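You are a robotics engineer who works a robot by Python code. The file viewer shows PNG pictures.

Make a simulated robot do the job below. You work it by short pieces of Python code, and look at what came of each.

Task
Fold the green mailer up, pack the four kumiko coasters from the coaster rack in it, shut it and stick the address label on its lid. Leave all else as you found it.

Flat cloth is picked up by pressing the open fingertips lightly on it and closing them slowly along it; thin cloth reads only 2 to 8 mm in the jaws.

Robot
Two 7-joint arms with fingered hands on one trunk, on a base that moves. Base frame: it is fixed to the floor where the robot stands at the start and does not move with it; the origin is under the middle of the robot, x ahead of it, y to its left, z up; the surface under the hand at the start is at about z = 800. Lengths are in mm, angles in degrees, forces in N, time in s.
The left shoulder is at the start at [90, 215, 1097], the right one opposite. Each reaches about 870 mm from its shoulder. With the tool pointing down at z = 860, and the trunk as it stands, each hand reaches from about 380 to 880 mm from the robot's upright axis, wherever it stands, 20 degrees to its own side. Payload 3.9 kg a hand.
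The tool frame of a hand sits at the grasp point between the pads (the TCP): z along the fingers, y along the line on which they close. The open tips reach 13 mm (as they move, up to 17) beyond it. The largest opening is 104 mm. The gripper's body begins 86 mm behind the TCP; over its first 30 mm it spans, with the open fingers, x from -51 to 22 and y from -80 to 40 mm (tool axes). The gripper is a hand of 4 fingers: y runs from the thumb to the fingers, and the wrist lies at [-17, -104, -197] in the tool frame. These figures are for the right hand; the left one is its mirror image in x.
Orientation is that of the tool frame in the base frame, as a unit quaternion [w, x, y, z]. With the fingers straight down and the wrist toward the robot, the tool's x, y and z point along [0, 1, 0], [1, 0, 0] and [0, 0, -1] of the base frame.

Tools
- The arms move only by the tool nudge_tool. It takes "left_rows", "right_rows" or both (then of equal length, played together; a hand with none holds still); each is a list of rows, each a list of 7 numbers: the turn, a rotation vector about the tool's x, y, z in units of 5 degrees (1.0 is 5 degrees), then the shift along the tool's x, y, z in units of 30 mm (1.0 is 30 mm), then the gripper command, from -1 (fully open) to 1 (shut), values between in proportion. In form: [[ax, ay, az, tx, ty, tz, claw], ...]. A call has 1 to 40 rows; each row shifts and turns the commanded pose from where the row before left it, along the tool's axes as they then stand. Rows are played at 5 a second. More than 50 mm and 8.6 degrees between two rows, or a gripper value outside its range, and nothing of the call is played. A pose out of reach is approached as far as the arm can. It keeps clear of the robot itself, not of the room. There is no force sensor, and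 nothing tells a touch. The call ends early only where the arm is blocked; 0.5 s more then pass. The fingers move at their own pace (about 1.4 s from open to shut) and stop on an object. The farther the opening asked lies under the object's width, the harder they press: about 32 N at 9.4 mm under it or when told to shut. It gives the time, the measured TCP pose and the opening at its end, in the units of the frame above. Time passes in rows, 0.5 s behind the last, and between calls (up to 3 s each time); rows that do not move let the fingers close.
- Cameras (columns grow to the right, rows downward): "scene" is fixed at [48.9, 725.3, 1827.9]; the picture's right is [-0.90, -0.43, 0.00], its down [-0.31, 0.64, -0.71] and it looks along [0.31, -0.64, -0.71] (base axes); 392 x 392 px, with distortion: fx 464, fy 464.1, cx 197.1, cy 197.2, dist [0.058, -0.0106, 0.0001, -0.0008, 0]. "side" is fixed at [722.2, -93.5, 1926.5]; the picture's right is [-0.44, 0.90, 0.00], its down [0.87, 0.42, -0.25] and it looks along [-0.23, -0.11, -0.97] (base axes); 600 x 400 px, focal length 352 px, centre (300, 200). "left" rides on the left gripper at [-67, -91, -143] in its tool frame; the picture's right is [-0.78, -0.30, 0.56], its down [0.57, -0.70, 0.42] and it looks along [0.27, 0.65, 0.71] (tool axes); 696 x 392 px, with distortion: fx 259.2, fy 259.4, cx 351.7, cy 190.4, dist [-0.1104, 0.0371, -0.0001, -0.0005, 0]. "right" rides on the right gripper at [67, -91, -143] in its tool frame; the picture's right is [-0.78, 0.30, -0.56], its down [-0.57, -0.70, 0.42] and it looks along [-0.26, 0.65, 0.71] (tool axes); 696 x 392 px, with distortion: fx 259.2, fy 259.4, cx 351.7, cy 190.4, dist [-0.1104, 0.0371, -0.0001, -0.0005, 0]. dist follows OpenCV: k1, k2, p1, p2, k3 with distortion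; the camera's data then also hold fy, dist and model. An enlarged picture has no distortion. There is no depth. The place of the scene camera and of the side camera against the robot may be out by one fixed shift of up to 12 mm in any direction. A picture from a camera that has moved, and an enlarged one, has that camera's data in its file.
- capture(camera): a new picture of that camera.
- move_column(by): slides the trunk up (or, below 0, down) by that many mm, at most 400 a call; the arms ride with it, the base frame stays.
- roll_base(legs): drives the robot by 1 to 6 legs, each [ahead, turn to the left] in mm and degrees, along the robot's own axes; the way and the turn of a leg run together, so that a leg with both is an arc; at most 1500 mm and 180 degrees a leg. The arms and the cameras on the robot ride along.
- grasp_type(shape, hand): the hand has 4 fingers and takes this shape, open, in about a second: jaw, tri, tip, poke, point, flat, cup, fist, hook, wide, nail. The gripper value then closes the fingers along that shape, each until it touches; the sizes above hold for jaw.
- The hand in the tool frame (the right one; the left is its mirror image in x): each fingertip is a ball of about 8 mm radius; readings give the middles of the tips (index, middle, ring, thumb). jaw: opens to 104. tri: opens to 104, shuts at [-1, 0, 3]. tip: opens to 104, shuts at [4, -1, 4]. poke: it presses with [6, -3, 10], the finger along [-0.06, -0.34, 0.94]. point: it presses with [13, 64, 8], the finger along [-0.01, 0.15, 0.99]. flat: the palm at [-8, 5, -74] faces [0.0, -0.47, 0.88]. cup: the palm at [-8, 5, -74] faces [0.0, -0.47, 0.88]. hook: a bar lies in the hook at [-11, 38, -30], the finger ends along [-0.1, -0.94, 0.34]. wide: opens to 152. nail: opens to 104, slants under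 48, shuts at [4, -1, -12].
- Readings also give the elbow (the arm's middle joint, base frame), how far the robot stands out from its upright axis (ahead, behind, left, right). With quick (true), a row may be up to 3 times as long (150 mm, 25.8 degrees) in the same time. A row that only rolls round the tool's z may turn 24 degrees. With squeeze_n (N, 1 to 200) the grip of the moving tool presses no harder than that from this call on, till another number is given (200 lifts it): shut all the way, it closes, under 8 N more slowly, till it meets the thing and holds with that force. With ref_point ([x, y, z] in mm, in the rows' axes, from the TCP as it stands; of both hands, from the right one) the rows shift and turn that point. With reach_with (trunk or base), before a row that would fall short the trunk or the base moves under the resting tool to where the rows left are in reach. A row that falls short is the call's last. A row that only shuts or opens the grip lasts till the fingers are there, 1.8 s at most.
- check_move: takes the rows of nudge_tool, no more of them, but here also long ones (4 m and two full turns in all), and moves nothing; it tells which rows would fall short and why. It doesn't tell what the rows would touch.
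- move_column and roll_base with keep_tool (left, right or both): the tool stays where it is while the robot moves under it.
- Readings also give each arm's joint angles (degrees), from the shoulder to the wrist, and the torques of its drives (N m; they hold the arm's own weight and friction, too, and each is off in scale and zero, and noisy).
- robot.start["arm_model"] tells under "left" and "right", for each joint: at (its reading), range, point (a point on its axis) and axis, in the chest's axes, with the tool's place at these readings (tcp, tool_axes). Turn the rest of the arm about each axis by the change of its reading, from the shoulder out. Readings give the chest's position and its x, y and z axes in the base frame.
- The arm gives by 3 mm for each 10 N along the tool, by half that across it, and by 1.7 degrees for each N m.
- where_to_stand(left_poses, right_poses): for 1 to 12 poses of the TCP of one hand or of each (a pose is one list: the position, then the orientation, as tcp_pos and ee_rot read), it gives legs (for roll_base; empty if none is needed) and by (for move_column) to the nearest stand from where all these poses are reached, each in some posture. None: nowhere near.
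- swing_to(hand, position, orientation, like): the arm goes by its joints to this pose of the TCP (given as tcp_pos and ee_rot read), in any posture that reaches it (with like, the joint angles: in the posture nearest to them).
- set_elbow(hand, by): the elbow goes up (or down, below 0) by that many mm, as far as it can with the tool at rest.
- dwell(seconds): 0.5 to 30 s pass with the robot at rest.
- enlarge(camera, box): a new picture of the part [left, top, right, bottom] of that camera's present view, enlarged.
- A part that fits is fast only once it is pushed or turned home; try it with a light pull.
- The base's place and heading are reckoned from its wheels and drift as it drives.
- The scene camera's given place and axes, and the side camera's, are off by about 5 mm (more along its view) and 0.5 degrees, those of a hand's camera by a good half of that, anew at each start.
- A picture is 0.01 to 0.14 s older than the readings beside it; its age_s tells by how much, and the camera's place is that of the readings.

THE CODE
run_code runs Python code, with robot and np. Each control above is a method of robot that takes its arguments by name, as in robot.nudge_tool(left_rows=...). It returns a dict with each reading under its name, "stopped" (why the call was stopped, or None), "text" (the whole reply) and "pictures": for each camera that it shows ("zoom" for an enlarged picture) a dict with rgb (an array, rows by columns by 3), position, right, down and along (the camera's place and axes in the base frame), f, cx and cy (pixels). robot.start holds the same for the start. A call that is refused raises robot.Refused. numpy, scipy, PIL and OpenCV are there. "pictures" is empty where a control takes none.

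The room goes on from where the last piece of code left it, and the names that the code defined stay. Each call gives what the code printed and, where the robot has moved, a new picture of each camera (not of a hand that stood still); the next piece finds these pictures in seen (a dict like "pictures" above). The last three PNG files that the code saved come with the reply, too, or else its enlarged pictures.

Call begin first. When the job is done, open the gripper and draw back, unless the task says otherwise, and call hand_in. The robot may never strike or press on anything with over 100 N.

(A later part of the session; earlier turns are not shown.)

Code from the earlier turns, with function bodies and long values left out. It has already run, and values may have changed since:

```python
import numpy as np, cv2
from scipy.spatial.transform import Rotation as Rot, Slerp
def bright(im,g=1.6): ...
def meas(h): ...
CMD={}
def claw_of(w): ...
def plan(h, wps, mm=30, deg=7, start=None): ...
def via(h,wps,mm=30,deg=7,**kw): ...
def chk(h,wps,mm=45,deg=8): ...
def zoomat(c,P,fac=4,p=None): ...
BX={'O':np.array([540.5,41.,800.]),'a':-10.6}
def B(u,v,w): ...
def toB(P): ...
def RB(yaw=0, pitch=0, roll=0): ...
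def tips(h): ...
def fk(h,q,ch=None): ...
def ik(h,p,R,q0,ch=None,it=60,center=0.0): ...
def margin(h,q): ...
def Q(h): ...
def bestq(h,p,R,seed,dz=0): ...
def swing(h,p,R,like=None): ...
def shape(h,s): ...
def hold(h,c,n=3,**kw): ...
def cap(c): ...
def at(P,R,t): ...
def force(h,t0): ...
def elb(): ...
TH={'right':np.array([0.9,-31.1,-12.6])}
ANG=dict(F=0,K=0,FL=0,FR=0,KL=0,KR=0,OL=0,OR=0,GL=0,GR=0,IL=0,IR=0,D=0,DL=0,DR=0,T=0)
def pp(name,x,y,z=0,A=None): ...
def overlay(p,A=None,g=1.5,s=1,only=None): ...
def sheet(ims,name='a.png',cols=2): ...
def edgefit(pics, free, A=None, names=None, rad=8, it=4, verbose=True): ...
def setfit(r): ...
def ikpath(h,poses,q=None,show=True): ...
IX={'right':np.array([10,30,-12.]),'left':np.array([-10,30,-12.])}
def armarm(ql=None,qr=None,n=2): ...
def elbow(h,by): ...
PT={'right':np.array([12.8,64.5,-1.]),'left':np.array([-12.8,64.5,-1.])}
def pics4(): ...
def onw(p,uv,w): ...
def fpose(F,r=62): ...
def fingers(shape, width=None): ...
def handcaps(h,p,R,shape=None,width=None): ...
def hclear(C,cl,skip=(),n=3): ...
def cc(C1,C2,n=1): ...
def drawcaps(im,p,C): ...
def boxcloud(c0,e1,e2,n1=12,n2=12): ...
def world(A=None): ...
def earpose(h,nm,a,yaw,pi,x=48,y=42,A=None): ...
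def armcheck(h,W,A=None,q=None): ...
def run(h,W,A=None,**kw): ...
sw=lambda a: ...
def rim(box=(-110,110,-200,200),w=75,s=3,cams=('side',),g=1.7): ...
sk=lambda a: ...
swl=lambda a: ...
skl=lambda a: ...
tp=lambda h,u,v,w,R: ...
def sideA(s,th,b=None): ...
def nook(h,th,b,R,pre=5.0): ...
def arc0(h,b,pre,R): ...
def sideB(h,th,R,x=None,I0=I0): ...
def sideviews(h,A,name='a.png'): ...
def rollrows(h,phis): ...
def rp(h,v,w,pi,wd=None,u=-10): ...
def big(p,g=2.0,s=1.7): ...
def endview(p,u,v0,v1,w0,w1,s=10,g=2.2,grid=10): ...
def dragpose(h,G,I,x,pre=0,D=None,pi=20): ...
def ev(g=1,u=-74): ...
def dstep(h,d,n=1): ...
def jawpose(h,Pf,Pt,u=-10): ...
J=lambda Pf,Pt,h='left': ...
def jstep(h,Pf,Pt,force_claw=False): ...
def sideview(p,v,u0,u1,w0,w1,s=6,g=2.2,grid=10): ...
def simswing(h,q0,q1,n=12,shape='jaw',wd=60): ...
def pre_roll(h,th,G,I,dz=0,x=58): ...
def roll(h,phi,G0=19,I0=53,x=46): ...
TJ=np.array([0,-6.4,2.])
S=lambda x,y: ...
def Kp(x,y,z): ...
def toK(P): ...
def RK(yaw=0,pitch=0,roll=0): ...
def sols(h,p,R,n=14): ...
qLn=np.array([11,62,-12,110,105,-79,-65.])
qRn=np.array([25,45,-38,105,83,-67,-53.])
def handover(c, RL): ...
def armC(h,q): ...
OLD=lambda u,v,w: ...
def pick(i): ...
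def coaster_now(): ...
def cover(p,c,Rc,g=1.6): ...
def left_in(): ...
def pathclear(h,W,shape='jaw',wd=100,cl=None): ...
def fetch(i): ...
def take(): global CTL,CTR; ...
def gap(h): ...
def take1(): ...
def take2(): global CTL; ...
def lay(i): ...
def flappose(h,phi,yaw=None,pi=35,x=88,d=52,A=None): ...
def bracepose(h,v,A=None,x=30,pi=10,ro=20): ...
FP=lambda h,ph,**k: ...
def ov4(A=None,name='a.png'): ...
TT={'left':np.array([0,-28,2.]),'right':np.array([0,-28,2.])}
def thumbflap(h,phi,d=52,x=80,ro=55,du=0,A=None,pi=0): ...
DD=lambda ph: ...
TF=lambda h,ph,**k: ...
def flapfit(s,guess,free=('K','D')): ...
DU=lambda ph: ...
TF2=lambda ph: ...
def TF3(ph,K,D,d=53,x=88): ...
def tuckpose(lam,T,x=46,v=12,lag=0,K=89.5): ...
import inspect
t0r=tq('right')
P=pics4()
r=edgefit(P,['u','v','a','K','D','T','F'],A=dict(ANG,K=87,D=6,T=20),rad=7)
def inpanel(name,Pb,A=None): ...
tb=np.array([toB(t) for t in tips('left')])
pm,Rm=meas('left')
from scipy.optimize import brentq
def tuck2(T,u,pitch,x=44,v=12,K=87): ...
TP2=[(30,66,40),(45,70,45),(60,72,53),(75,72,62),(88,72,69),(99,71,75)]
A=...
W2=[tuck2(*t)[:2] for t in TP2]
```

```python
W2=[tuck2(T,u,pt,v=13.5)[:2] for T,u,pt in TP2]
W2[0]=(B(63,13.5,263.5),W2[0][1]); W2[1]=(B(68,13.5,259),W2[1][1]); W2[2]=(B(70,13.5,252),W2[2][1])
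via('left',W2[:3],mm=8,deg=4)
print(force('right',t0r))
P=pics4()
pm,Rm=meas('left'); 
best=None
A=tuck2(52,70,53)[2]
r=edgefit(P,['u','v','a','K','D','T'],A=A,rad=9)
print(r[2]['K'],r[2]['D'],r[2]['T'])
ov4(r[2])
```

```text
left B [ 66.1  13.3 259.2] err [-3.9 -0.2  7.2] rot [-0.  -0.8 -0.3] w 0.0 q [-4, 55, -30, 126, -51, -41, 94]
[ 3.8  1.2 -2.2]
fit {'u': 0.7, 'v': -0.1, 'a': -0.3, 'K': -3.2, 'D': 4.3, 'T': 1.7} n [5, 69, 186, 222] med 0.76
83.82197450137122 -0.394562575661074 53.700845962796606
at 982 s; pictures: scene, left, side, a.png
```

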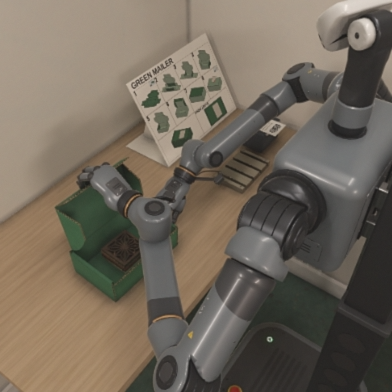

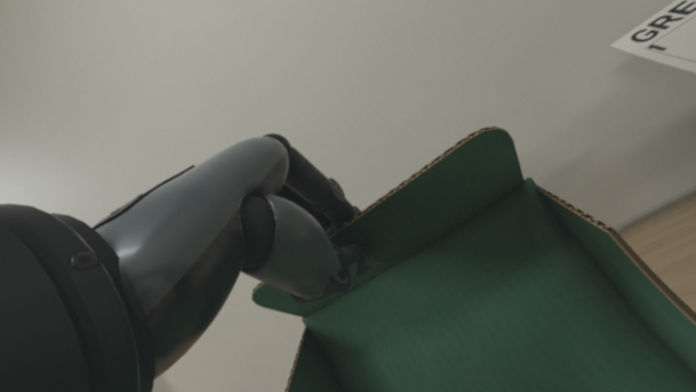

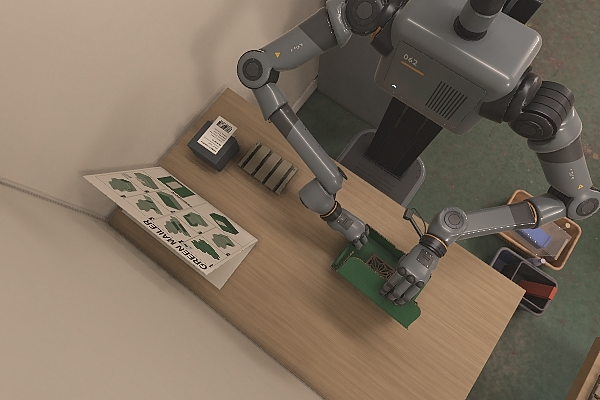

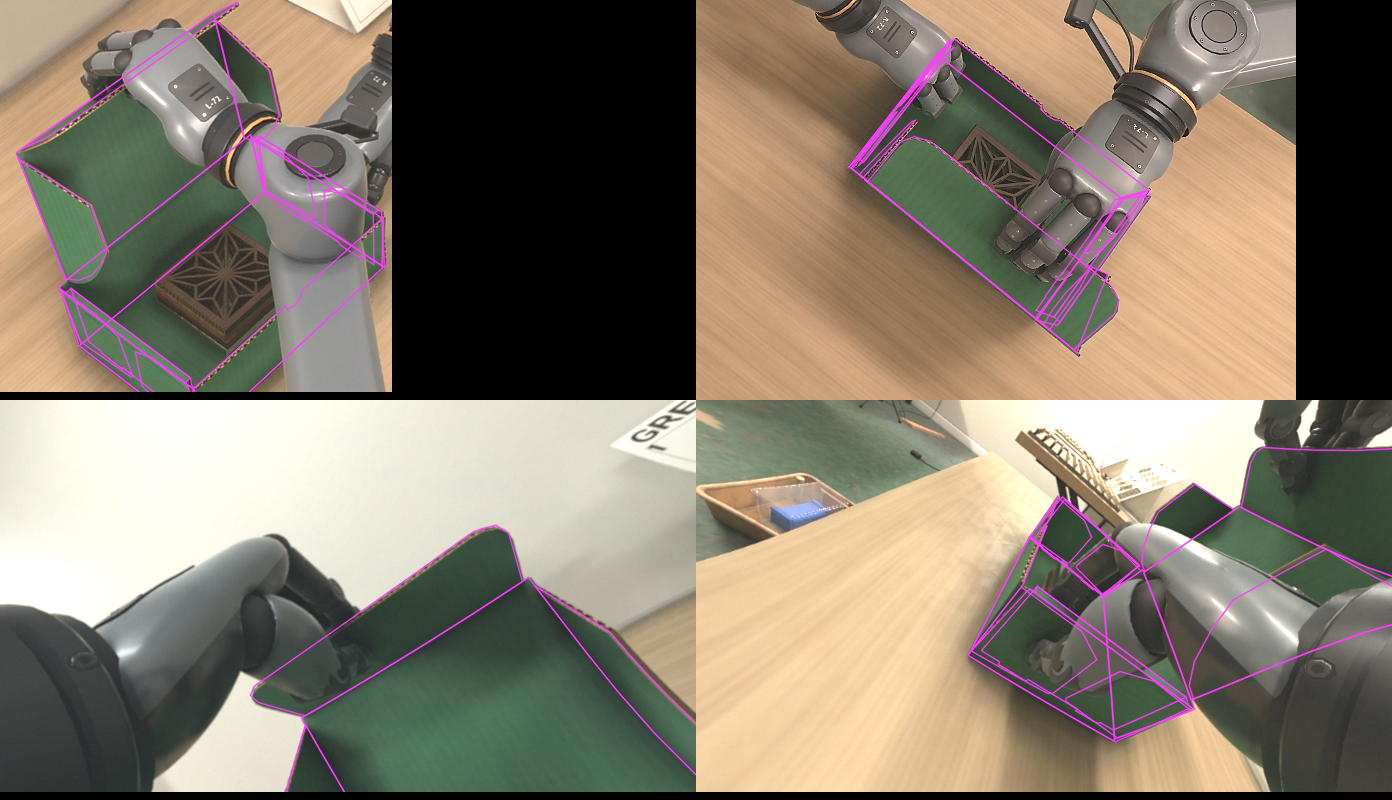

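```python
setfit(r)
def t2(T,u,pt,dw=-5,du=3):
    p,R,A=tuck2(T,u,pt,v=13.5,K=84); return (p+B(du,0,dw)-B(0,0,0),R)
W3=[t2(75,70,62,-6),t2(88,70,69,-5.5),t2(98,70,75,-5)]
W4=[t2(82,68,68,-2,1),t2(68,66,58,0,0)]
print(chk('left',W3+W4))
via('left',W3,mm=10,deg=5)
Pend=pics4()
via('left',W4,mm=12,deg=6)
hold('left',claw_of(44),2)
r=edgefit(Pend,['u','v','a','K','D','T'],A=tuck2(96,70,75,K=84)[2],rad=9); Aend=r[2]
P=pics4()
r=edgefit(P,['u','v','a','K','D','T'],A=tuck2(66,66,58,K=86)[2],rad=9)
print({k:round(Aend[k],1) for k in 'KDT'},{k:round(r[2][k],1) for k in 'KDT'})
sheet([overlay(p,Aend,g=1.5) for p in Pend],'b.png',2)
ov4(r[2])
```

```text
every row is in reach
left fingertips at the last pose, as now bent (base frame): [[632.0, 83.0, 1052.0], [637.0, 100.0, 1052.0], [639.0, 119.0, 1055.0], [625.0, 93.0, 1043.0]]
  left B [ 67.   14.  228.4] err [-3.1  0.5  5.9] rot [-0.  -0.6  0. ] w 0.0 q [-4, 49, -31, 107, -102, -47, 138]
  left B [ 61.   12.7 250.2] err [-2.4 -0.8  1.1] rot [-0.1 -0.   0.2] w 0.0 q [-8, 48, -26, 122, -64, -36, 100]
  left B [ 61.8  12.4 249.1] err [-1.6 -1.1  0. ] rot [-0.3  0.   0.1] w 43.4 q [-8, 48, -26, 122, -64, -36, 100]
fit {'u': -1.3, 'v': 0.8, 'a': 0.1, 'K': 3.3, 'D': -6.5, 'T': 4.5} n [7, 94, 185, 316] med 0.76
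fit {'u': 0.2, 'v': 0.1, 'a': -0.7, 'K': -0.6, 'D': 2.9, 'T': -1.5} n [4, 81, 185, 288] med 0.7
{'K': np.float64(87.3), 'D': np.float64(-11.7), 'T': np.float64(100.5)} {'K': np.float64(85.4), 'D': np.float64(-1.2), 'T': np.float64(64.5)}
at 987 s; pictures: scene, left, side, b.png, a.png
```

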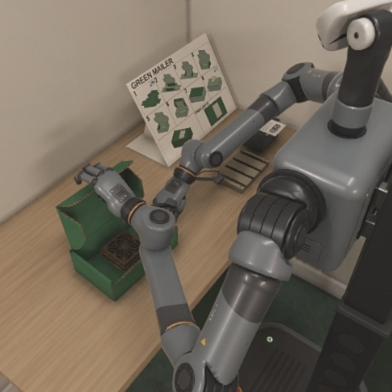

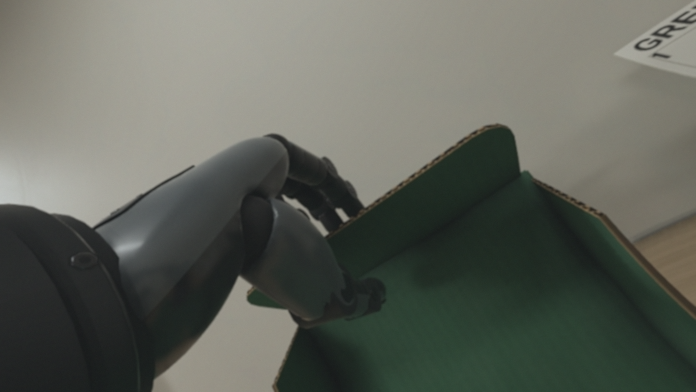

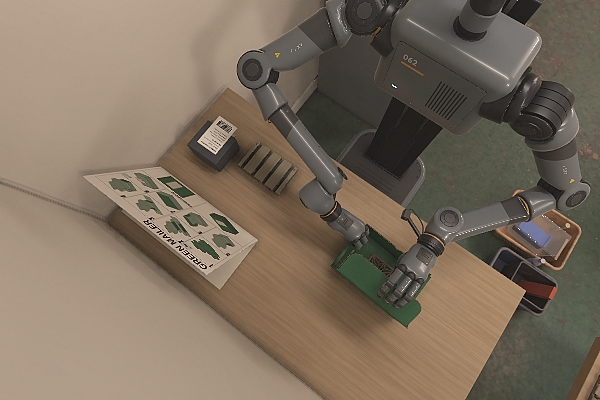

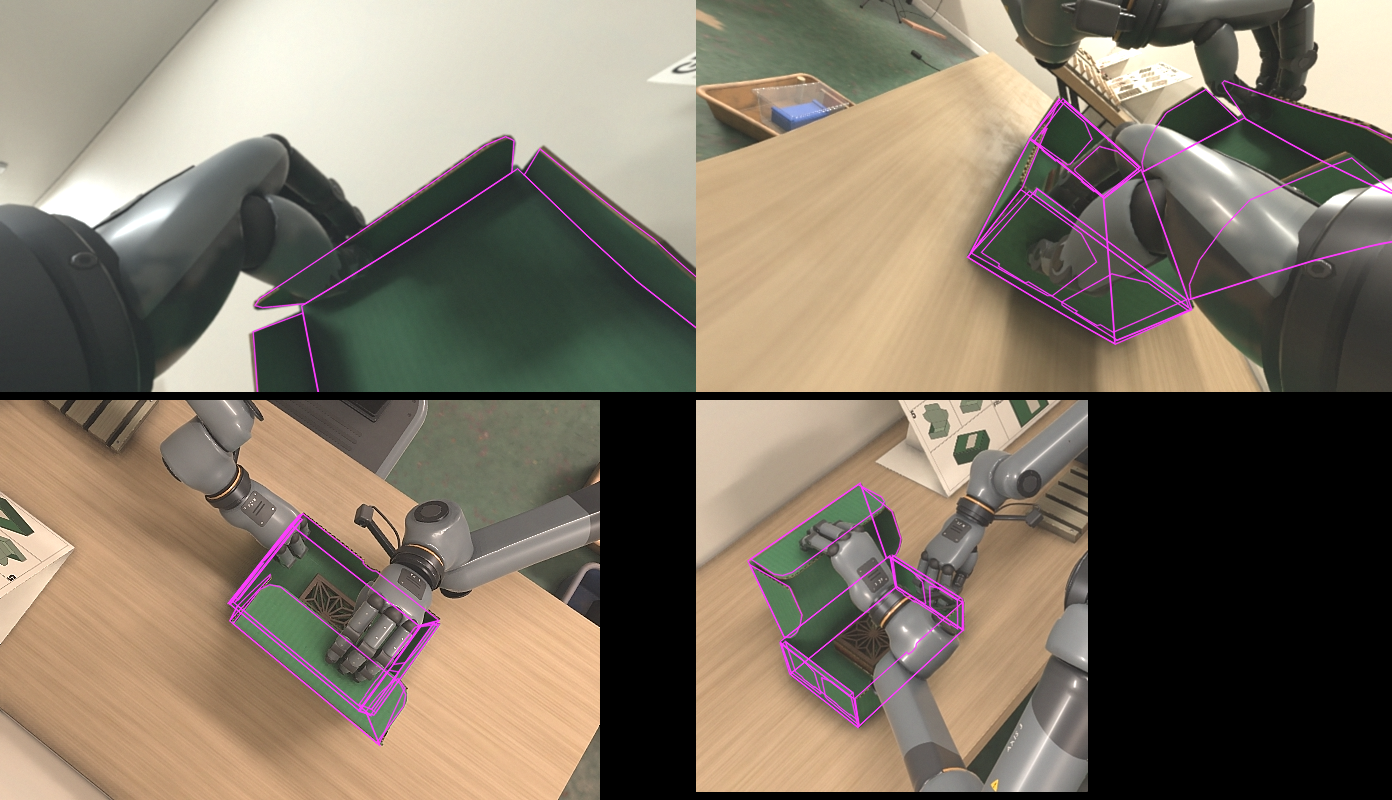

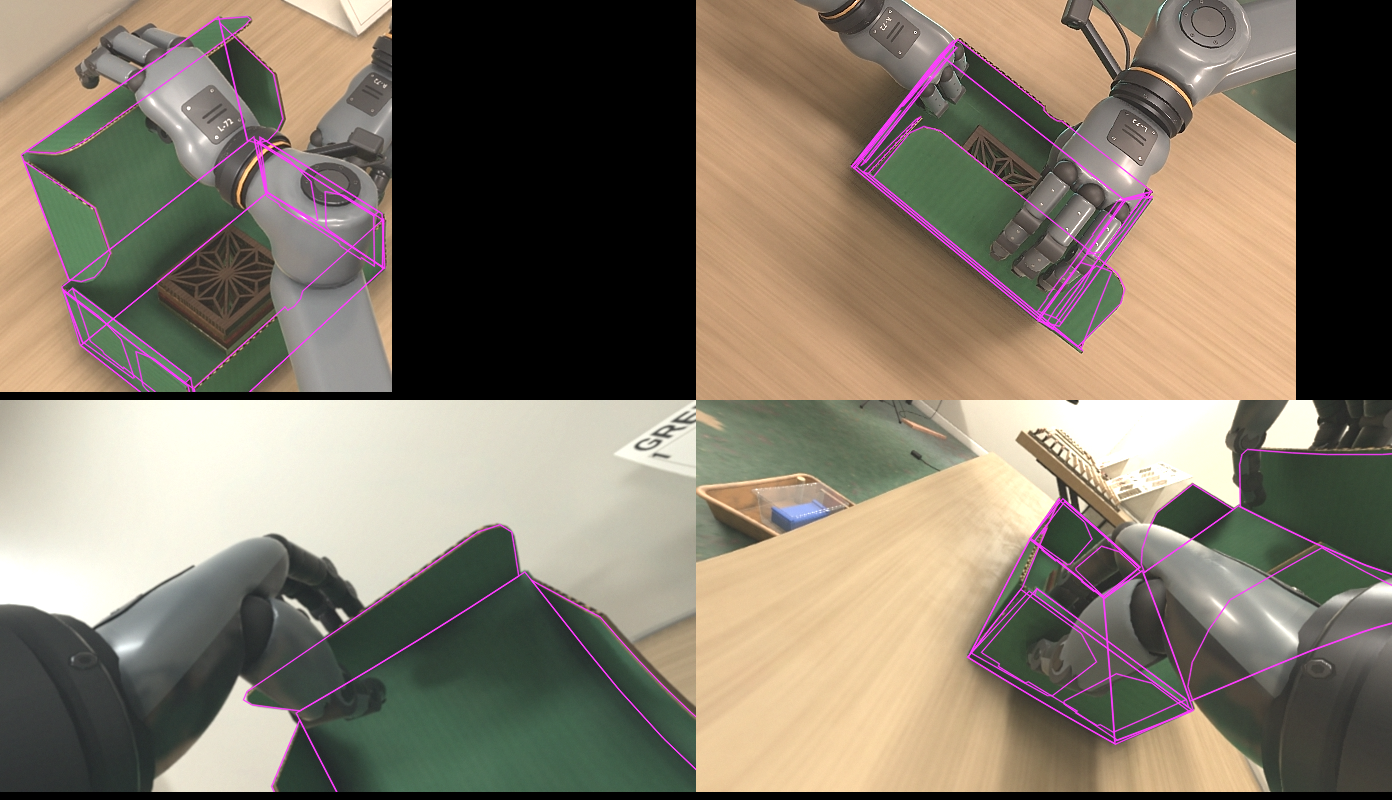

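```python
setfit(r)
p,R=CMD['left']
cl=world(ANG)
W=[(p-R[:,2]*50,R),(B(10,20,330),RB(0,25)),(B(20,60,350),RB(-10,5))]
print(pathclear('left',W,'jaw',44,cl))
for w in W: print(hclear(handcaps('left',w[0],w[1],'jaw',44),cl,n=2))
print(chk('left',W))
via('left',W[:1],mm=20,squeeze_n=200)
P=pics4()
r=edgefit(P,['u','v','a','K','D','T','F','DL','DR'],A=dict(ANG),rad=6)
setfit(r); print({k:round(float(v),1) for k,v in ANG.items()},BX)
for h in ['left','right']: print(h,toB(meas(h)[0]).round(1), Q(h))
```

```text
[(19, 'T2', 'T'), (25, 'T2', 'T')]
[(25, 'T2', 'T'), (27, 'I2', 'T')]
[(66, 'T2', 'T'), (67, 'I2', 'T')]
[(77, 'M2', 'T'), (78, 'I2', 'T')]
left hand would fall short: row 5, 6, 7, 8, 9, 10 (row 5: joint 4 at its end (1 is at the shoulder); short by 10.0 mm and 6.0 degrees; another posture of the arm reaches the last pose; with reach_with the robot looks for a place from which the rows are in reach)
left fingertips at the last pose, as now bent (base frame): [[620.0, 126.0, 1149.0], [629.0, 144.0, 1149.0], [638.0, 164.0, 1153.0], [570.0, 159.0, 1144.0]]
  left B [ 17.8  11.7 276. ] err [-3.  -2.   0.4] rot [-0.2  0.1  0.1] w 43.5 q [-16, 52, -23, 132, -62, -38, 97]
fit {'u': 0.6, 'v': -0.3, 'a': -0.2, 'K': -0.3, 'D': 0.5, 'T': -0.5, 'F': 0.4, 'DL': -16.6, 'DR': -1.0} n [13, 81, 179, 250] med 0.64
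{'F': 86.9, 'K': 85.1, 'FL': 90.0, 'FR': 90.0, 'KL': 90.0, 'KR': 90.0, 'OL': 90.0, 'OR': 90.0, 'GL': 88.0, 'GR': 87.0, 'IL': 92.0, 'IR': 93.0, 'D': -0.7, 'DL': 82.6, 'DR': 93.9, 'T': 64.0} {'O': array([565.6,  92.9, 800. ]), 'a': np.float64(-14.747885728153049)}
left [ 17.1  12.  276. ] [-16.3  51.6 -23.1 132.3 -62.1 -37.7  97.3]
right [ -43.6 -119.4   53.5] [ 53.1  47.2 -80.9 110.8  85.8 -22.2 -29.6]
at 988 s; pictures: scene, left, side, 1789_zoom.png, 1790_zoom.png
```

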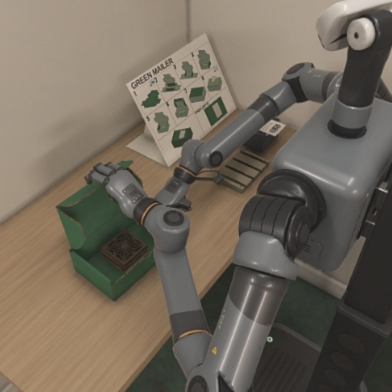

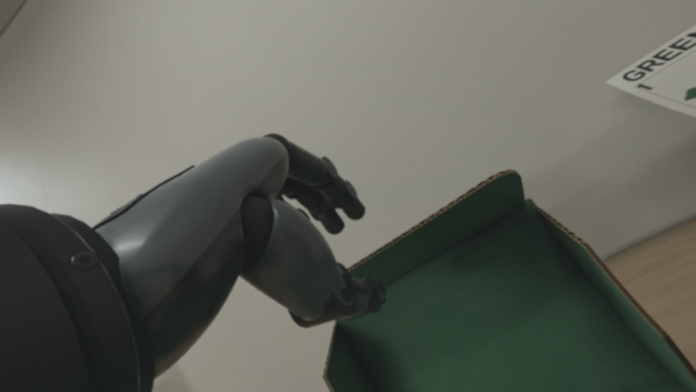

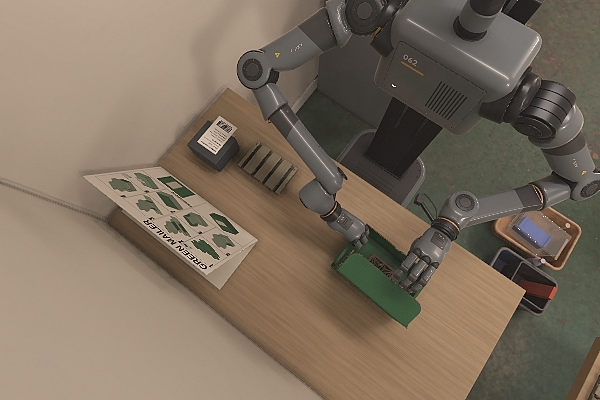

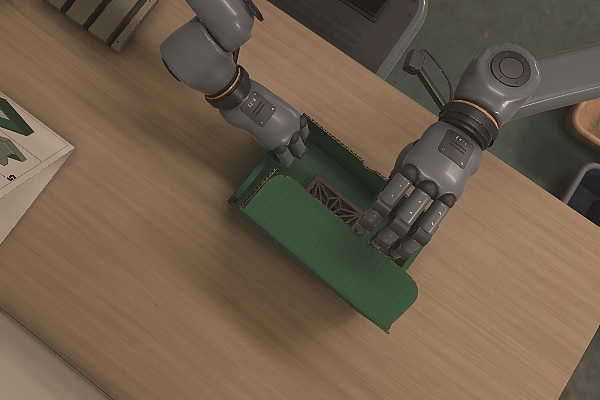

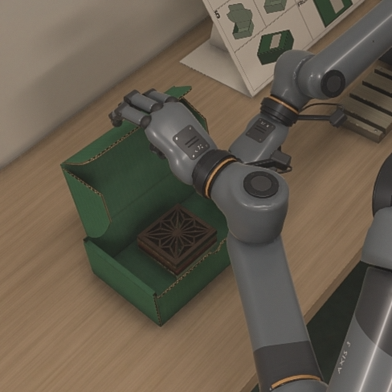

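```python
z1=zoomat('scene',B(40,100,150),5); z2=zoomat('side',B(40,100,150),5); c=cap('left'); c2=cap('right')
ims=[]
for dl in (82.6,99):
    ims+= [overlay(z1,dict(ANG,DL=dl),g=1.6),overlay(c,dict(ANG,DL=dl),g=1.8)]
sheet(ims,'a.png',2)
sheet([bright(z1['rgb'],1.8) if False else z1['rgb'],z2['rgb'],c2['rgb']],'b.png',2)
```

```text
at 988 s; pictures: a.png, b.png
```

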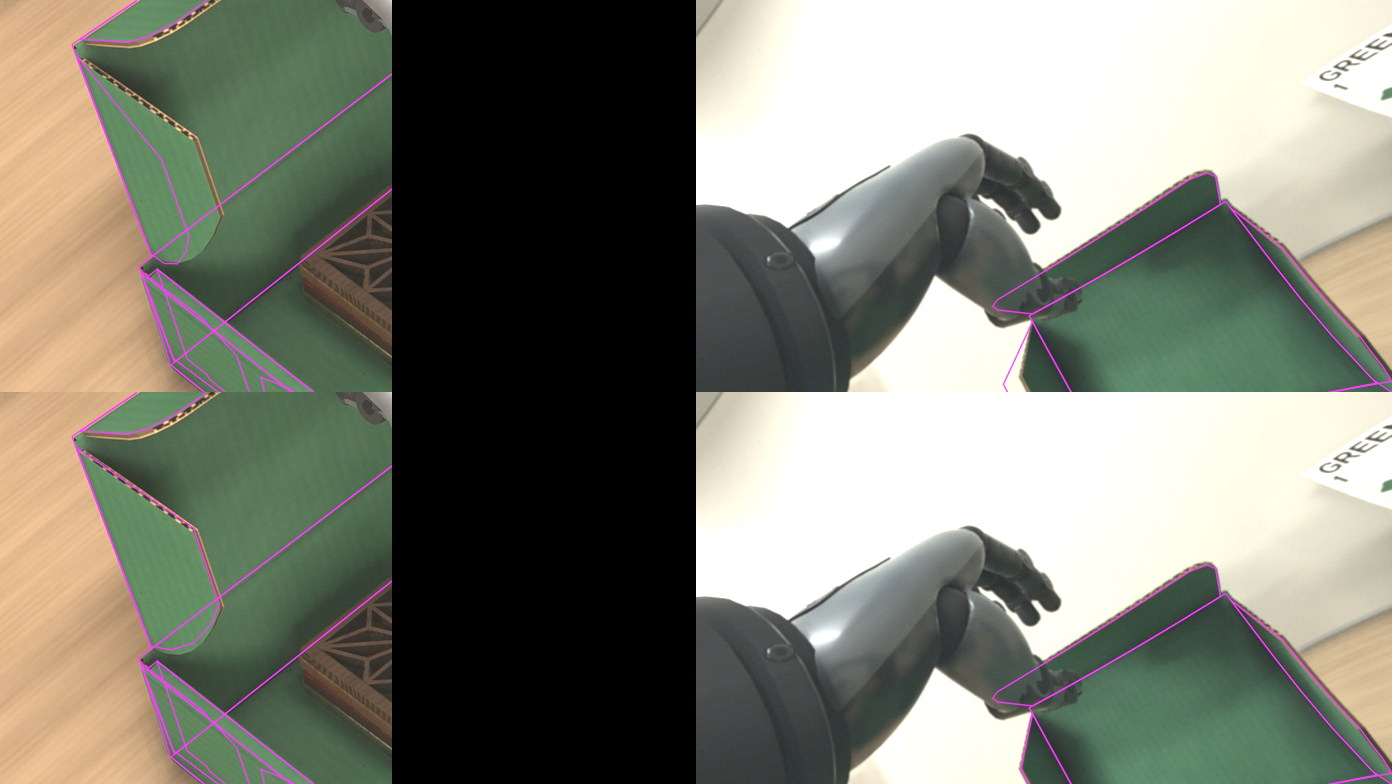

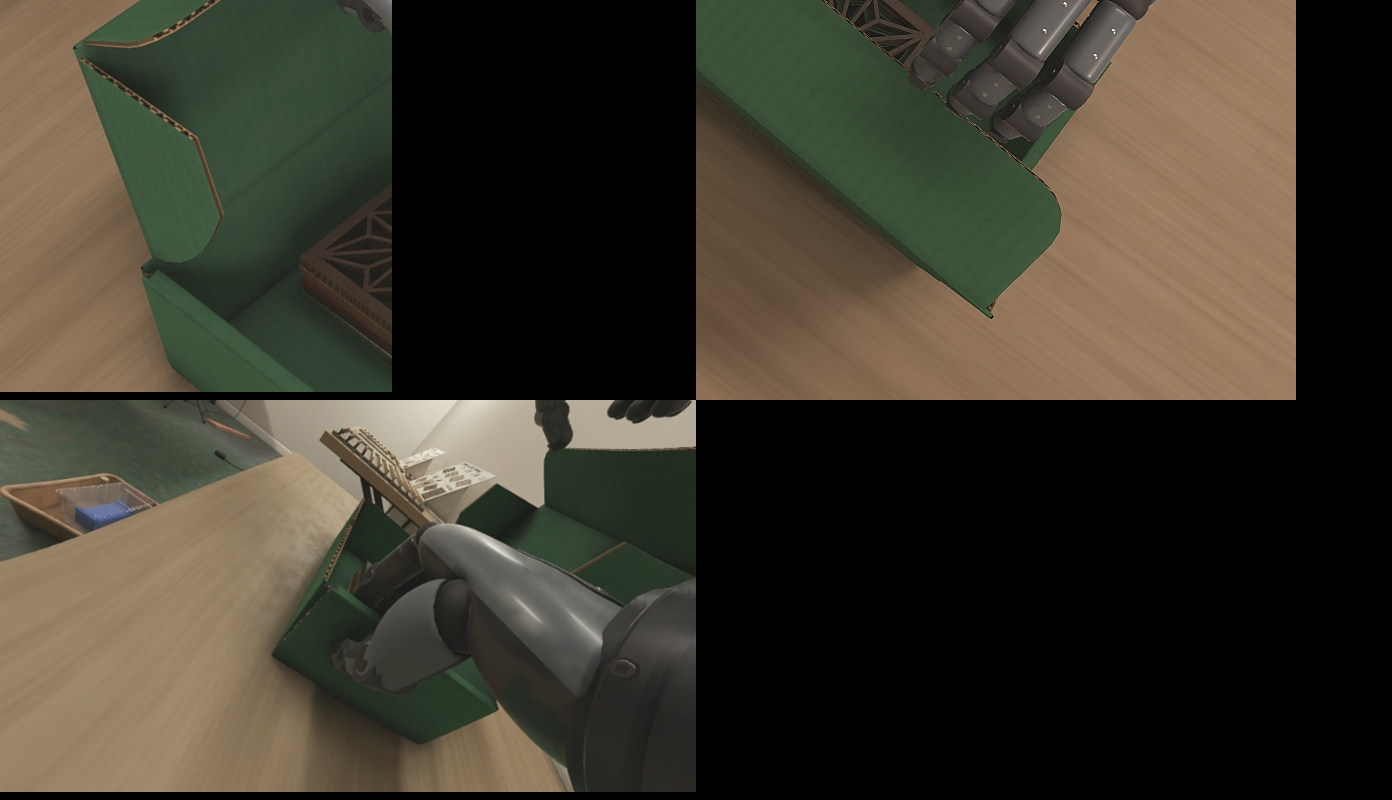

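```python
ANG['DL']=99.5; ANG['DR']=94.5
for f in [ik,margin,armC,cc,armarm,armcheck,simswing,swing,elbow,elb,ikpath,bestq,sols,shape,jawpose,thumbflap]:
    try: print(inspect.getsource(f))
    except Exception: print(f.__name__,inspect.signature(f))
print(TH,IX,PT,TT,TJ,qLn,qRn)
C=handcaps('right',B(0,0,0),RB(0,0),'jaw',52)
print(type(C)); 
for c in (C.items() if isinstance(C,dict) else C): print(c)
```

```text
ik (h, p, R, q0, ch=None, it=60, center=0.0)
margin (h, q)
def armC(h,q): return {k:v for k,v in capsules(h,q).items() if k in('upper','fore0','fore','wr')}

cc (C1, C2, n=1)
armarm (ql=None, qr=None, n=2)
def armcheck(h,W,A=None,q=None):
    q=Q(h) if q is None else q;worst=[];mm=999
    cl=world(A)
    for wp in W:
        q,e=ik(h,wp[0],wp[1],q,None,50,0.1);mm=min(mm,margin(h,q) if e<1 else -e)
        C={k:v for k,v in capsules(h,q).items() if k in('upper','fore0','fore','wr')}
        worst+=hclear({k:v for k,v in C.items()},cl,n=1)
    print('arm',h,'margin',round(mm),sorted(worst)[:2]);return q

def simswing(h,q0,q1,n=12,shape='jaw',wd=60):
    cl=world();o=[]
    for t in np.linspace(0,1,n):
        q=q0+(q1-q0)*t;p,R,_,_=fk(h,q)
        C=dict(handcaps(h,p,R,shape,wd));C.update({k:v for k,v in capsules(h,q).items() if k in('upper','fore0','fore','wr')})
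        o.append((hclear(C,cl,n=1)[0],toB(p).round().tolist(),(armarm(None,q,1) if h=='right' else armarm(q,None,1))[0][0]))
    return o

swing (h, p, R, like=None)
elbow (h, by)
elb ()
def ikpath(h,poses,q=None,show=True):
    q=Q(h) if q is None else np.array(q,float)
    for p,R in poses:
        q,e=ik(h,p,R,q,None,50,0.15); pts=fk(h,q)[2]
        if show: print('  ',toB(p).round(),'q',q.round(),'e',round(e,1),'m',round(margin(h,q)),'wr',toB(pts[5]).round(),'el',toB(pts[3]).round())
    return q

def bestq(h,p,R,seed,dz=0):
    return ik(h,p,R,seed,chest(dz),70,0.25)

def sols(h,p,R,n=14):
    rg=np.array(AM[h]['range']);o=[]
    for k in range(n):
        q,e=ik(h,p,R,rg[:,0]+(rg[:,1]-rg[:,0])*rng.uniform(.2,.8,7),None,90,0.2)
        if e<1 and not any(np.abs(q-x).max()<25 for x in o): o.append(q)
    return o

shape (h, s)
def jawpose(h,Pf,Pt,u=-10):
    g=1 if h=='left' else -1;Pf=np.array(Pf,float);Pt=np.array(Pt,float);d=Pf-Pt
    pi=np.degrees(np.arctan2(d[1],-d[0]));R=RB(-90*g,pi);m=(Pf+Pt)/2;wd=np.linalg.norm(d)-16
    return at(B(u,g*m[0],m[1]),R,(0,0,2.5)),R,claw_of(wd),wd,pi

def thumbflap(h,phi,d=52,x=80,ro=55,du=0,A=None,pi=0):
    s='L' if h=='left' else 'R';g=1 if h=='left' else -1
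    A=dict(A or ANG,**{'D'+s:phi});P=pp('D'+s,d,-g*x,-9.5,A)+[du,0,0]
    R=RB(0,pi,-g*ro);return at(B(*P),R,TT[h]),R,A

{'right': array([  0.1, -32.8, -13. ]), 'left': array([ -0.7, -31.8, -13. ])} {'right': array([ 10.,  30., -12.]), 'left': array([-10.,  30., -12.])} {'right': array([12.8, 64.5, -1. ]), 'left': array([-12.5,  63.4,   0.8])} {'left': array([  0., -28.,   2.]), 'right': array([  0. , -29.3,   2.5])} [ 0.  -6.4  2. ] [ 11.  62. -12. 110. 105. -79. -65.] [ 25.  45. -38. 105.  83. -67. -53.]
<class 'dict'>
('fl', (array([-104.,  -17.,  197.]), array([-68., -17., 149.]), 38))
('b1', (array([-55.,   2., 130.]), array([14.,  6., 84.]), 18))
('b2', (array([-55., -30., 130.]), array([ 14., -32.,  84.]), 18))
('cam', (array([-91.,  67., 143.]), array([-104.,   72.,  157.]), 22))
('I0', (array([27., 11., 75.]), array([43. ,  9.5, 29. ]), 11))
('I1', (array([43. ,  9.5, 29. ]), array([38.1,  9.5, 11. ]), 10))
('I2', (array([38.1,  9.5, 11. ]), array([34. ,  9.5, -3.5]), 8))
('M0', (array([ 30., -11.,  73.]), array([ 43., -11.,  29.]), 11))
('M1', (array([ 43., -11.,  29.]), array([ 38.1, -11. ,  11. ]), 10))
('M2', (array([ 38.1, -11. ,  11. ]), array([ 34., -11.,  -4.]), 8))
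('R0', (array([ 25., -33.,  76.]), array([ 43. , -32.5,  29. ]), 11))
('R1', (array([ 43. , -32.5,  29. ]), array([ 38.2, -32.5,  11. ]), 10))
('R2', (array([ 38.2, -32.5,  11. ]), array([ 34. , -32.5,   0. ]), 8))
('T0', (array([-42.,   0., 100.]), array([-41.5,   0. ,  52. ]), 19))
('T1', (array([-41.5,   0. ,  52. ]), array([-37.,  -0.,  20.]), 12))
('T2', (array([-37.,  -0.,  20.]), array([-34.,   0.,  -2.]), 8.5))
at 988 s; pictures: none, as the robot has not moved
```

```python
def LA(th,T,K=90): return dict(ANG,K=K,D=180-th-K,T=T)
def push(th,T,x,pitch,yaw=0,v=5,wd=52,K=90,off=9.8,d=(0,0,0)):
    A=LA(th,T,K); R=RB(yaw,pitch)
    return at(B(*(pp('T',x,v,-off,A)+np.array(d))),R,(0,-(wd/2+8),2)),R,A
print(pp('T',40,5,-10,LA(20,100)),pp('T',40,5,10,LA(20,100)),pp('T',70,0,0,LA(24,101)), pp('D',0,0,0,LA(24,101)), pp('F',78,0,0))
PP=[(95.6,64,54,-15,85),(85,70,53,-8,87),(72,78,52,2,90),(60,84,50,10,90),(48,90,48,17,90),(38,96,47,22,90),(29,103,45,26,90),(19,102,44,28,90)]
for yaw in (0,20):
    print('yaw',yaw); q=None
    for th,T,x,pt,K in PP:
        p,R,A=push(th,T,x,pt,yaw,K=K)
        if q is None:
            S_=sols('right',p,R); print([ (s.round().tolist(),round(margin('right',s))) for s in S_]); q=np.array(qRn,float)
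        q,e=ik('right',p,R,q,None,80,0.2); pts=fk('right',q)[2]
        cl=world(A); C=handcaps('right',p,R,'jaw',52)
        C2={k:v for k,v in C.items() if k!='T2'}
        print(th,T,toB(p).round(),'q',q.round(),'e',round(e,1),'m',round(margin('right',q)),'el',toB(pts[3]).round(),hclear(C2,cl,n=2),hclear({'T2':C['T2']},cl,n=2))
```

```text
[-80.    5.   91.8] [-60.3   5.   88.3] [-75.1   0.   70.9] [76.8  0.  78.5] [-81.    0.   79.4]
yaw 0
[([94.0, 9.0, -76.0, 69.0, 71.0, -84.0, 83.0], 31), ([104.0, 8.0, -89.0, 45.0, -89.0, 74.0, -117.0], 31)]
95.6 64 [ 91.   5. 256.] q [ 97.  10. -81.  69.  76. -81.  84.] e 0.0 m 33 el [ -97. -336.  484.] [(17, 'T1', 'T'), (20, 'M2', 'T')] [(0, 'T2', 'T'), (255, 'T2', 'table')]
85 70 [ 53.   5. 247.] q [102.  15. -88.  85.  73. -78.  99.] e 0.0 m 37 el [ -95. -353.  510.] [(12, 'M2', 'T'), (13, 'I2', 'T')] [(0, 'T2', 'T'), (242, 'T2', 'table')]
72 78 [ 12.   5. 228.] q [101.  15. -92.  98.  60. -82. 114.] e 0.0 m 33 el [ -94. -354.  505.] [(6, 'M2', 'T'), (7, 'I2', 'T')] [(0, 'T2', 'T'), (216, 'T2', 'table')]
60 84 [-14.   5. 204.] q [ 98.  11. -96. 102.  48. -89. 123.] e 0.0 m 26 el [ -94. -344.  481.] [(6, 'I2', 'D'), (6, 'M2', 'D')] [(1, 'T2', 'T'), (188, 'T2', 'table')]
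48 90 [-33.   5. 176.] q [ 90.   7. -98. 102.  36. -97. 126.] e 0.0 m 18 el [ -98. -335.  435.] [(4, 'I2', 'D'), (4, 'M2', 'D')] [(0, 'T2', 'T'), (156, 'T2', 'table')]
38 96 [-43.   5. 150.] q [  73.    3.  -96.   97.   15. -104.  118.] e 0.0 m 11 el [-117. -343.  348.] [(1, 'I2', 'D'), (2, 'M2', 'D')] [(0, 'T2', 'T'), (127, 'T2', 'table')]
29 103 [-46.   5. 127.] q [ 32.  -7. -78.  85. -35. -95.  87.] e 0.0 m 16 el [-248. -351.  200.] [(0, 'I2', 'D'), (0, 'M2', 'D')] [(0, 'T2', 'T'), (102, 'T2', 'table')]
19 102 [-50.   5. 102.] q [ 19. -11. -74.  79. -50. -86.  84.] e 0.0 m 12 el [-303. -345.  180.] [(-4, 'I2', 'D'), (-3, 'M2', 'D')] [(-1, 'T2', 'F'), (76, 'T2', 'table')]
yaw 20
[([102.0, 8.0, -85.0, 44.0, -88.0, 69.0, -138.0], 31), ([100.0, 11.0, -83.0, 69.0, 81.0, -72.0, 65.0], 34)]
95.6 64 [ 89.  16. 256.] q [ 95.  10. -77.  68.  74. -76.  64.] e 0.0 m 33 el [ -96. -339.  472.] [(15, 'I2', 'T'), (17, 'T1', 'T')] [(0, 'T2', 'T'), (255, 'T2', 'table')]
85 70 [ 51.  17. 247.] q [ 96.  16. -84.  86.  68. -72.  79.] e 0.0 m 39 el [ -88. -369.  487.] [(7, 'I2', 'T'), (12, 'M2', 'T')] [(0, 'T2', 'T'), (242, 'T2', 'table')]
72 78 [ 10.  17. 228.] q [ 92.  19. -87. 101.  49. -75.  94.] e 0.0 m 40 el [ -84. -386.  467.] [(0, 'I2', 'T'), (7, 'M2', 'T')] [(0, 'T2', 'T'), (216, 'T2', 'table')]
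60 84 [-16.  16. 204.] q [ 83.  17. -88. 106.  32. -81. 100.] e 0.0 m 34 el [ -86. -390.  419.] [(-1, 'I2', 'D'), (5, 'M2', 'D')] [(1, 'T2', 'T'), (188, 'T2', 'table')]
48 90 [-35.  16. 176.] q [ 67.  12. -87. 105.  10. -88.  96.] e 0.0 m 27 el [-110. -396.  335.] [(-2, 'I2', 'D'), (3, 'M2', 'D')] [(0, 'T2', 'T'), (156, 'T2', 'table')]
38 96 [-45.  16. 150.] q [ 44.   6. -81. 100. -15. -85.  82.] e 0.0 m 29 el [-182. -399.  235.] [(-3, 'I2', 'D'), (1, 'M2', 'D')] [(0, 'T2', 'T'), (127, 'T2', 'table')]
29 103 [-47.  15. 127.] q [ 28.   2. -76.  95. -33. -77.  75.] e 0.0 m 25 el [-249. -398.  188.] [(-3, 'I2', 'D'), (-1, 'M2', 'D')] [(0, 'T2', 'T'), (102, 'T2', 'table')]
19 102 [-52.  15. 102.] q [ 22.   1. -76.  91. -41. -71.  76.] e 0.0 m 24 el [-277. -399.  175.] [(-8, 'I2', 'D'), (-5, 'M2', 'D')] [(-1, 'T2', 'F'), (76, 'T2', 'table')]
at 988 s; pictures: none, as the robot has not moved
```

```python
def RBv(ang):  # rotation about box v axis (positive: top leans to +u)
    ax=B(0,1,0)-B(0,0,0); return Rot.from_rotvec(np.radians(ang)*ax).as_matrix()
def stop(lean=20,pitch=20,wd=60,v=10,w=48,gap_=0.5,K=None,yaw0=-90):
    K=ANG['K'] if K is None else K
    A=dict(ANG,K=K)
    th=np.array([0,-(wd/2+8),2.]); ix=np.array([-10.,wd/2+8,3.5])
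    o=pp('K',0,0,0,A); nz=pp('K',0,0,-1,A)-o; n=B(*nz)-B(0,0,0)
    f=lambda y:(RBv(lean)@RB(y,pitch)@(th-ix))@n
    y=brentq(f,yaw0-30,yaw0+30); R=RBv(lean)@RB(y,pitch)
    return at(B(*pp('K',w,0,-(9.8+gap_),A)+np.array([0,v,0])),R,(th+ix)/2),R,y
print(pp('K',48,0,-10))
for lean,pitch in [(15,20),(20,20),(25,20),(20,30),(25,30)]:
    p,R,y=stop(lean,pitch)
    C=handcaps('left',p,R,'jaw',60); cl=world(ANG)
    q,e=ik('left',p,R,np.array(qLn,float),None,80,0.2); pts=fk('left',q)[2]
    print(lean,pitch,round(y,1),toB(p).round(),'q',q.round(),'e',round(e,1),'m',round(margin('left',q)),'el',toB(pts[3]).round(),'wr',toB(pts[5]).round())
    print('   ',hclear(C,cl,n=6),hclear(armC('left',q),cl,n=2))
print([(s.round().tolist(),round(margin('left',s))) for s in sols('left',p,R)])
```

```text
[90.9  0.  48.5]
15 20 -85.5 [97. 11. 50.] q [ 46.  33. -28.  47. 105. -89. -78.] e 0.0 m 26 el [-195.  137.  298.] wr [139. 177. 193.]
    [(-3, 'T0', 'D'), (0, 'T1', 'K'), (0, 'T2', 'K'), (1, 'I2', 'K'), (2, 'I1', 'D'), (3, 'I0', 'D')] [(-1, 'fore', 'D'), (15, 'wr', 'D')]
20 20 -87.3 [97. 11. 49.] q [ 57.  24. -20.  22.  94. -98. -86.] e 0.0 m 17 el [-153.   87.  329.] wr [156. 177. 186.]
    [(0, 'T2', 'K'), (1, 'I2', 'K'), (2, 'T0', 'D'), (2, 'T1', 'K'), (3, 'I1', 'D'), (6, 'I0', 'D')] [(-17, 'fore', 'T'), (37, 'wr', 'D')]
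25 20 -89.2 [97. 11. 49.] q [  65.   21.  -19.    7.   90. -101.  -90.] e 25.3 m 5 el [-133.   60.  361.] wr [154. 173. 189.]
    [(1, 'I2', 'K'), (1, 'T2', 'K'), (4, 'T1', 'K'), (5, 'I1', 'D'), (7, 'T0', 'D'), (9, 'I0', 'D')] [(-21, 'fore', 'T'), (37, 'fore0', 'T')]
20 30 -89.9 [97. 11. 49.] q [  62.   22.   -8.    7.   89. -102.  -95.] e 23.8 m 5 el [-140.   77.  353.] wr [134. 197. 166.]
    [(1, 'T2', 'K'), (2, 'I2', 'K'), (2, 'T0', 'K'), (2, 'T1', 'K'), (3, 'I1', 'D'), (6, 'I0', 'D')] [(-5, 'fore', 'T'), (45, 'wr', 'DL')]
25 30 -93.0 [97. 11. 48.] q [  62.   22.   -8.    7.   89. -106.  -92.] e 45.8 m 5 el [-140.   76.  353.] wr [136. 195. 167.]
    [(0, 'T2', 'K'), (3, 'I2', 'K'), (4, 'T1', 'K'), (5, 'I1', 'D'), (7, 'T0', 'K'), (9, 'I0', 'D')] [(-7, 'fore', 'T'), (43, 'wr', 'D')]
[]
at 988 s; pictures: none, as the robot has not moved
```

```python
def allC(h,p,R,q,wd): 
    C=dict(handcaps(h,p,R,'jaw',wd)); C.update(armC(h,q)); return C
A45=LA(45,80); cl45=world(A45)
pr,Rr,_=push(45,80,48,18,10); qr,_=ik('right',pr,Rr,np.array([44,6,-81,100,-15,-85,82.]),None,80,0.2)
pr2,Rr2,_=push(19,102,44,28,10); qr2,_=ik('right',pr2,Rr2,qr,None,80,0.2)
for lean,pitch,y0 in [(0,10,-90),(0,20,-90),(0,30,-90),(5,20,-90),(8,20,-90),(5,10,-90),(5,0,-90)]:
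    p,R,y=stop(lean,pitch,K=90,v=15)
    C=handcaps('left',p,R,'jaw',60)
    q,e=ik('left',p,R,np.array(qLn,float),None,80,0.2); pts=fk('left',q)[2]
    print(lean,pitch,round(y,1),toB(p).round(),'q',q.round(),'e',round(e,1),'m',round(margin('left',q)),'el',toB(pts[3]).round(),'wr',toB(pts[5]).round())
    print('   ',hclear(C,cl45,n=6),hclear(armC('left',q),cl45,n=1),cc(allC('left',p,R,q,60),allC('right',pr,Rr,qr,52),1),cc(allC('left',p,R,q,60),allC('right',pr2,Rr2,qr2,52),1))
```

```text
0 10 -82.4 [92. 16. 52.] q [ 33.  44. -29.  78.  97. -73. -72.] e 0.0 m 42 el [-257.  189.  280.] wr [ 91. 154. 228.]
    [(-4, 'T1', 'D'), (-2, 'T0', 'D'), (0, 'I1', 'K'), (0, 'T2', 'K'), (2, 'I2', 'K'), (2, 'cam', 'DL')] [(47, 'fore', 'D')] [(53, 'upper', 'cam')] [(76, 'cam', 'I0')]
0 20 -82.1 [92. 17. 52.] q [ 30.  39. -20.  72. 101. -78. -79.] e 0.0 m 37 el [-262.  175.  261.] wr [ 86. 183. 201.]
    [(-10, 'T0', 'K'), (-6, 'T1', 'D'), (-1, 'I1', 'D'), (-1, 'T2', 'K'), (1, 'I2', 'K'), (7, 'I0', 'D')] [(40, 'fore', 'D')] [(47, 'upper', 'cam')] [(66, 'fore0', 'cam')]
0 30 -81.5 [92. 17. 52.] q [ 29.  34. -12.  64. 104. -83. -87.] e 0.0 m 32 el [-260.  159.  249.] wr [ 80. 206. 170.]
    [(-15, 'T0', 'D'), (-8, 'T1', 'K'), (-1, 'T2', 'K'), (0, 'I1', 'K'), (1, 'I2', 'K'), (9, 'I0', 'D')] [(39, 'fore', 'D')] [(37, 'upper', 'cam')] [(46, 'upper', 'cam')]
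5 20 -83.8 [92. 16. 52.] q [ 35.  38. -23.  65. 103. -82. -79.] e 0.0 m 33 el [-241.  168.  273.] wr [104. 183. 200.]
    [(-6, 'T0', 'K'), (-2, 'T1', 'K'), (0, 'I1', 'D'), (0, 'T2', 'K'), (1, 'I2', 'K'), (8, 'I0', 'D')] [(44, 'fore', 'D')] [(31, 'upper', 'cam')] [(62, 'upper', 'cam')]
8 20 -84.8 [92. 16. 51.] q [ 38.  37. -25.  60. 104. -84. -79.] e 0.0 m 31 el [-228.  162.  281.] wr [115. 182. 199.]
    [(-4, 'T0', 'K'), (-1, 'T1', 'K'), (0, 'T2', 'K'), (1, 'I1', 'D'), (1, 'I2', 'K'), (9, 'I0', 'D')] [(45, 'fore', 'D')] [(20, 'upper', 'cam')] [(61, 'upper', 'cam')]
5 10 -83.2 [92. 16. 52.] q [ 37.  42. -32.  72.  99. -77. -71.] e 0.0 m 38 el [-238.  181.  289.] wr [108. 154. 227.]
    [(-2, 'T1', 'K'), (0, 'T2', 'K'), (1, 'I1', 'K'), (1, 'T0', 'D'), (2, 'I2', 'K'), (5, 'I0', 'D')] [(51, 'fore', 'D')] [(40, 'upper', 'cam')] [(82, 'upper', 'cam')]
5 0 -82.4 [92. 16. 52.] q [ 42.  46. -41.  77.  95. -74. -62.] e 0.0 m 41 el [-229.  188.  309.] wr [112. 121. 247.]
    [(-1, 'T1', 'K'), (1, 'I1', 'K'), (1, 'T2', 'K'), (2, 'I0', 'D'), (2, 'I2', 'K'), (8, 'T0', 'D')] [(60, 'fore', 'D')] [(44, 'upper', 'cam')] [(73, 'cam', 'I0')]
at 988 s; pictures: none, as the robot has not moved
```

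```python
cl=world(ANG)
ps,Rs,ys=stop(6,5,K=90,v=15,w=54)
W=[(B(0,70,295),RB(-12,52)),(B(5,160,290),RB(-45,30)),(B(50,230,230),Rs),(B(100,225,150),Rs)]
print(pathclear('left',W,'jaw',60,cl))
print(chk('left',W))
ikpath('left',[w[:2] for w in plan('left',W,60,20)]);
```

```text
[(37, 'T2', 'T'), (43, 'I2', 'T')]
every row is in reach
left fingertips at the last pose, as now bent (base frame): [[704.0, 257.0, 949.0], [724.0, 254.0, 947.0], [745.0, 251.0, 949.0], [721.0, 315.0, 944.0]]
   [ 10.  42. 285.] q [-24.  54.  -9. 134. -54. -22.  96.] e 0.0 m 10 wr [-208.   80.  313.] el [-516.  228.  277.]
   [  0.  70. 295.] q [-31.  57.   3. 133. -45.  -9.  96.] e 0.0 m 11 wr [-211.  132.  334.] el [-537.  236.  302.]
   [  2. 115. 292.] q [-33.  72.  15. 119. -34.  18.  99.] e 0.0 m 25 wr [-173.  227.  373.] el [-515.  274.  371.]
   [  5. 160. 290.] q [-22.  85.   9. 100. -27.  45.  97.] e 0.0 m 44 wr [-117.  305.  408.] el [-461.  294.  420.]
   [ 20. 183. 270.] q [ 11.  94. -27.  86. -23.  60.  90.] e 0.0 m 53 wr [-55. 335. 416.] el [-396.  296.  454.]
   [ 35. 207. 250.] q [ 39.  85. -49.  68. -35.  79.  87.] e 0.0 m 36 wr [  9. 350. 419.] el [-329.  286.  437.]
   [ 50. 230. 230.] q [ 61.  74. -72.  47. -41.  93.  77.] e 0.0 m 22 wr [ 71. 352. 415.] el [-258.  256.  441.]
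   [ 75. 227. 190.] q [ 63.  65. -81.  35. -36.  93.  71.] e 0.0 m 22 wr [ 96. 350. 375.] el [-224.  231.  422.]
   [100. 225. 150.] q [  70.   49. -136.   13.   13.   97.   60.] e 0.1 m 11 wr [121. 347. 336.] el [-180.  180.  390.]
at 988 s; pictures: scene, side
```

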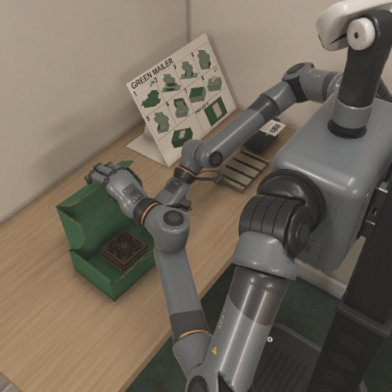

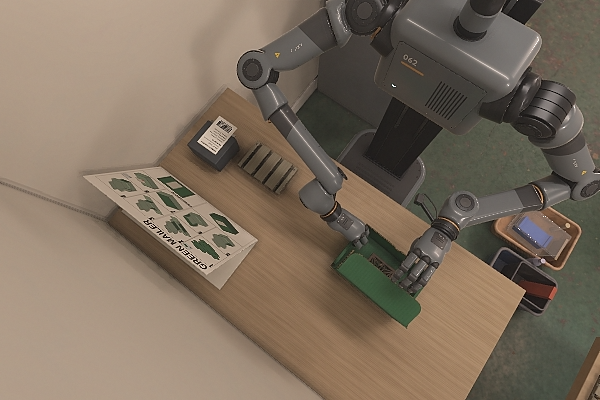

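```python
W=[(B(25,40,315),RB(-5,35)),(B(50,80,330),RB(-15,8)),(B(40,180,270),RB(-45,-5)),(B(40,220,160),RB(-75,0)),(B(80,200,110),Rs)]
print(pathclear('left',W,'jaw',60,cl))
print(chk('left',W))
qq=ikpath('left',[w[:2] for w in plan('left',W,60,20)]);
print([(s.round().tolist(),round(margin('left',s))) for s in sols('left',ps,Rs)])
```

```text
[(26, 'I2', 'T'), (30, 'T2', 'T')]
every row is in reach
left fingertips at the last pose, as now bent (base frame): [[679.0, 238.0, 909.0], [698.0, 234.0, 907.0], [720.0, 232.0, 909.0], [695.0, 296.0, 904.0]]
   [ 23.  27. 295.] q [-12.  67. -19. 140. -29. -43.  84.] e 0.0 m 4 wr [-191.   51.  355.] el [-458.  267.  317.]
   [ 25.  40. 315.] q [-13.  90.  -7. 143.  -1. -41.  87.] e 0.0 m 1 wr [-171.   74.  416.] el [-437.  296.  434.]
   [ 38.  60. 322.] q [-17. 104.   9. 139.  37. -33.  70.] e 0.0 m 5 wr [-126.  104.  467.] el [-422.  288.  511.]
   [ 50.  80. 330.] q [-20. 121.  20. 128.  84. -30.  40.] e 0.0 m 16 wr [-72. 130. 510.] el [-393.  256.  586.]
   [ 45. 130. 300.] q [-34. 123.  32. 114. 120. -35.  -9.] e 0.0 m 24 wr [-43. 197. 494.] el [-378.  253.  585.]
   [ 40. 180. 270.] q [-52. 129.  43.  96. 142. -47. -44.] e 0.0 m 14 wr [ -9. 253. 475.] el [-343.  243.  584.]
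   [ 40. 200. 215.] q [-66. 137.  46.  81. 161. -53. -77.] e 5.6 m 0 wr [  9. 291. 419.] el [-301.  229.  569.]
   [ 40. 220. 160.] q [ -66.  144.   48.   66.  164.  -63. -101.] e 203.5 m 0 wr [ 49. 297. 474.] el [-272.  205.  574.]
   [ 60. 210. 135.] q [ -66.  147.   52.   58.  164.  -69. -103.] e 308.2 m 0 wr [ 69. 294. 519.] el [-260.  193.  577.]
   [ 80. 200. 110.] q [ -66.  147.   56.   51.  164.  -75. -106.] e 405.3 m 0 wr [ 67. 312. 558.] el [-260.  192.  579.]
[([38.0, 41.0, -32.0, 74.0, 93.0, -79.0, -66.0], 36), ([54.0, 52.0, -74.0, 54.0, -46.0, 65.0, 87.0], 50), ([85.0, -10.0, 129.0, 73.0, 117.0, 98.0, 39.0], 13)]
at 988 s; pictures: scene, side
```

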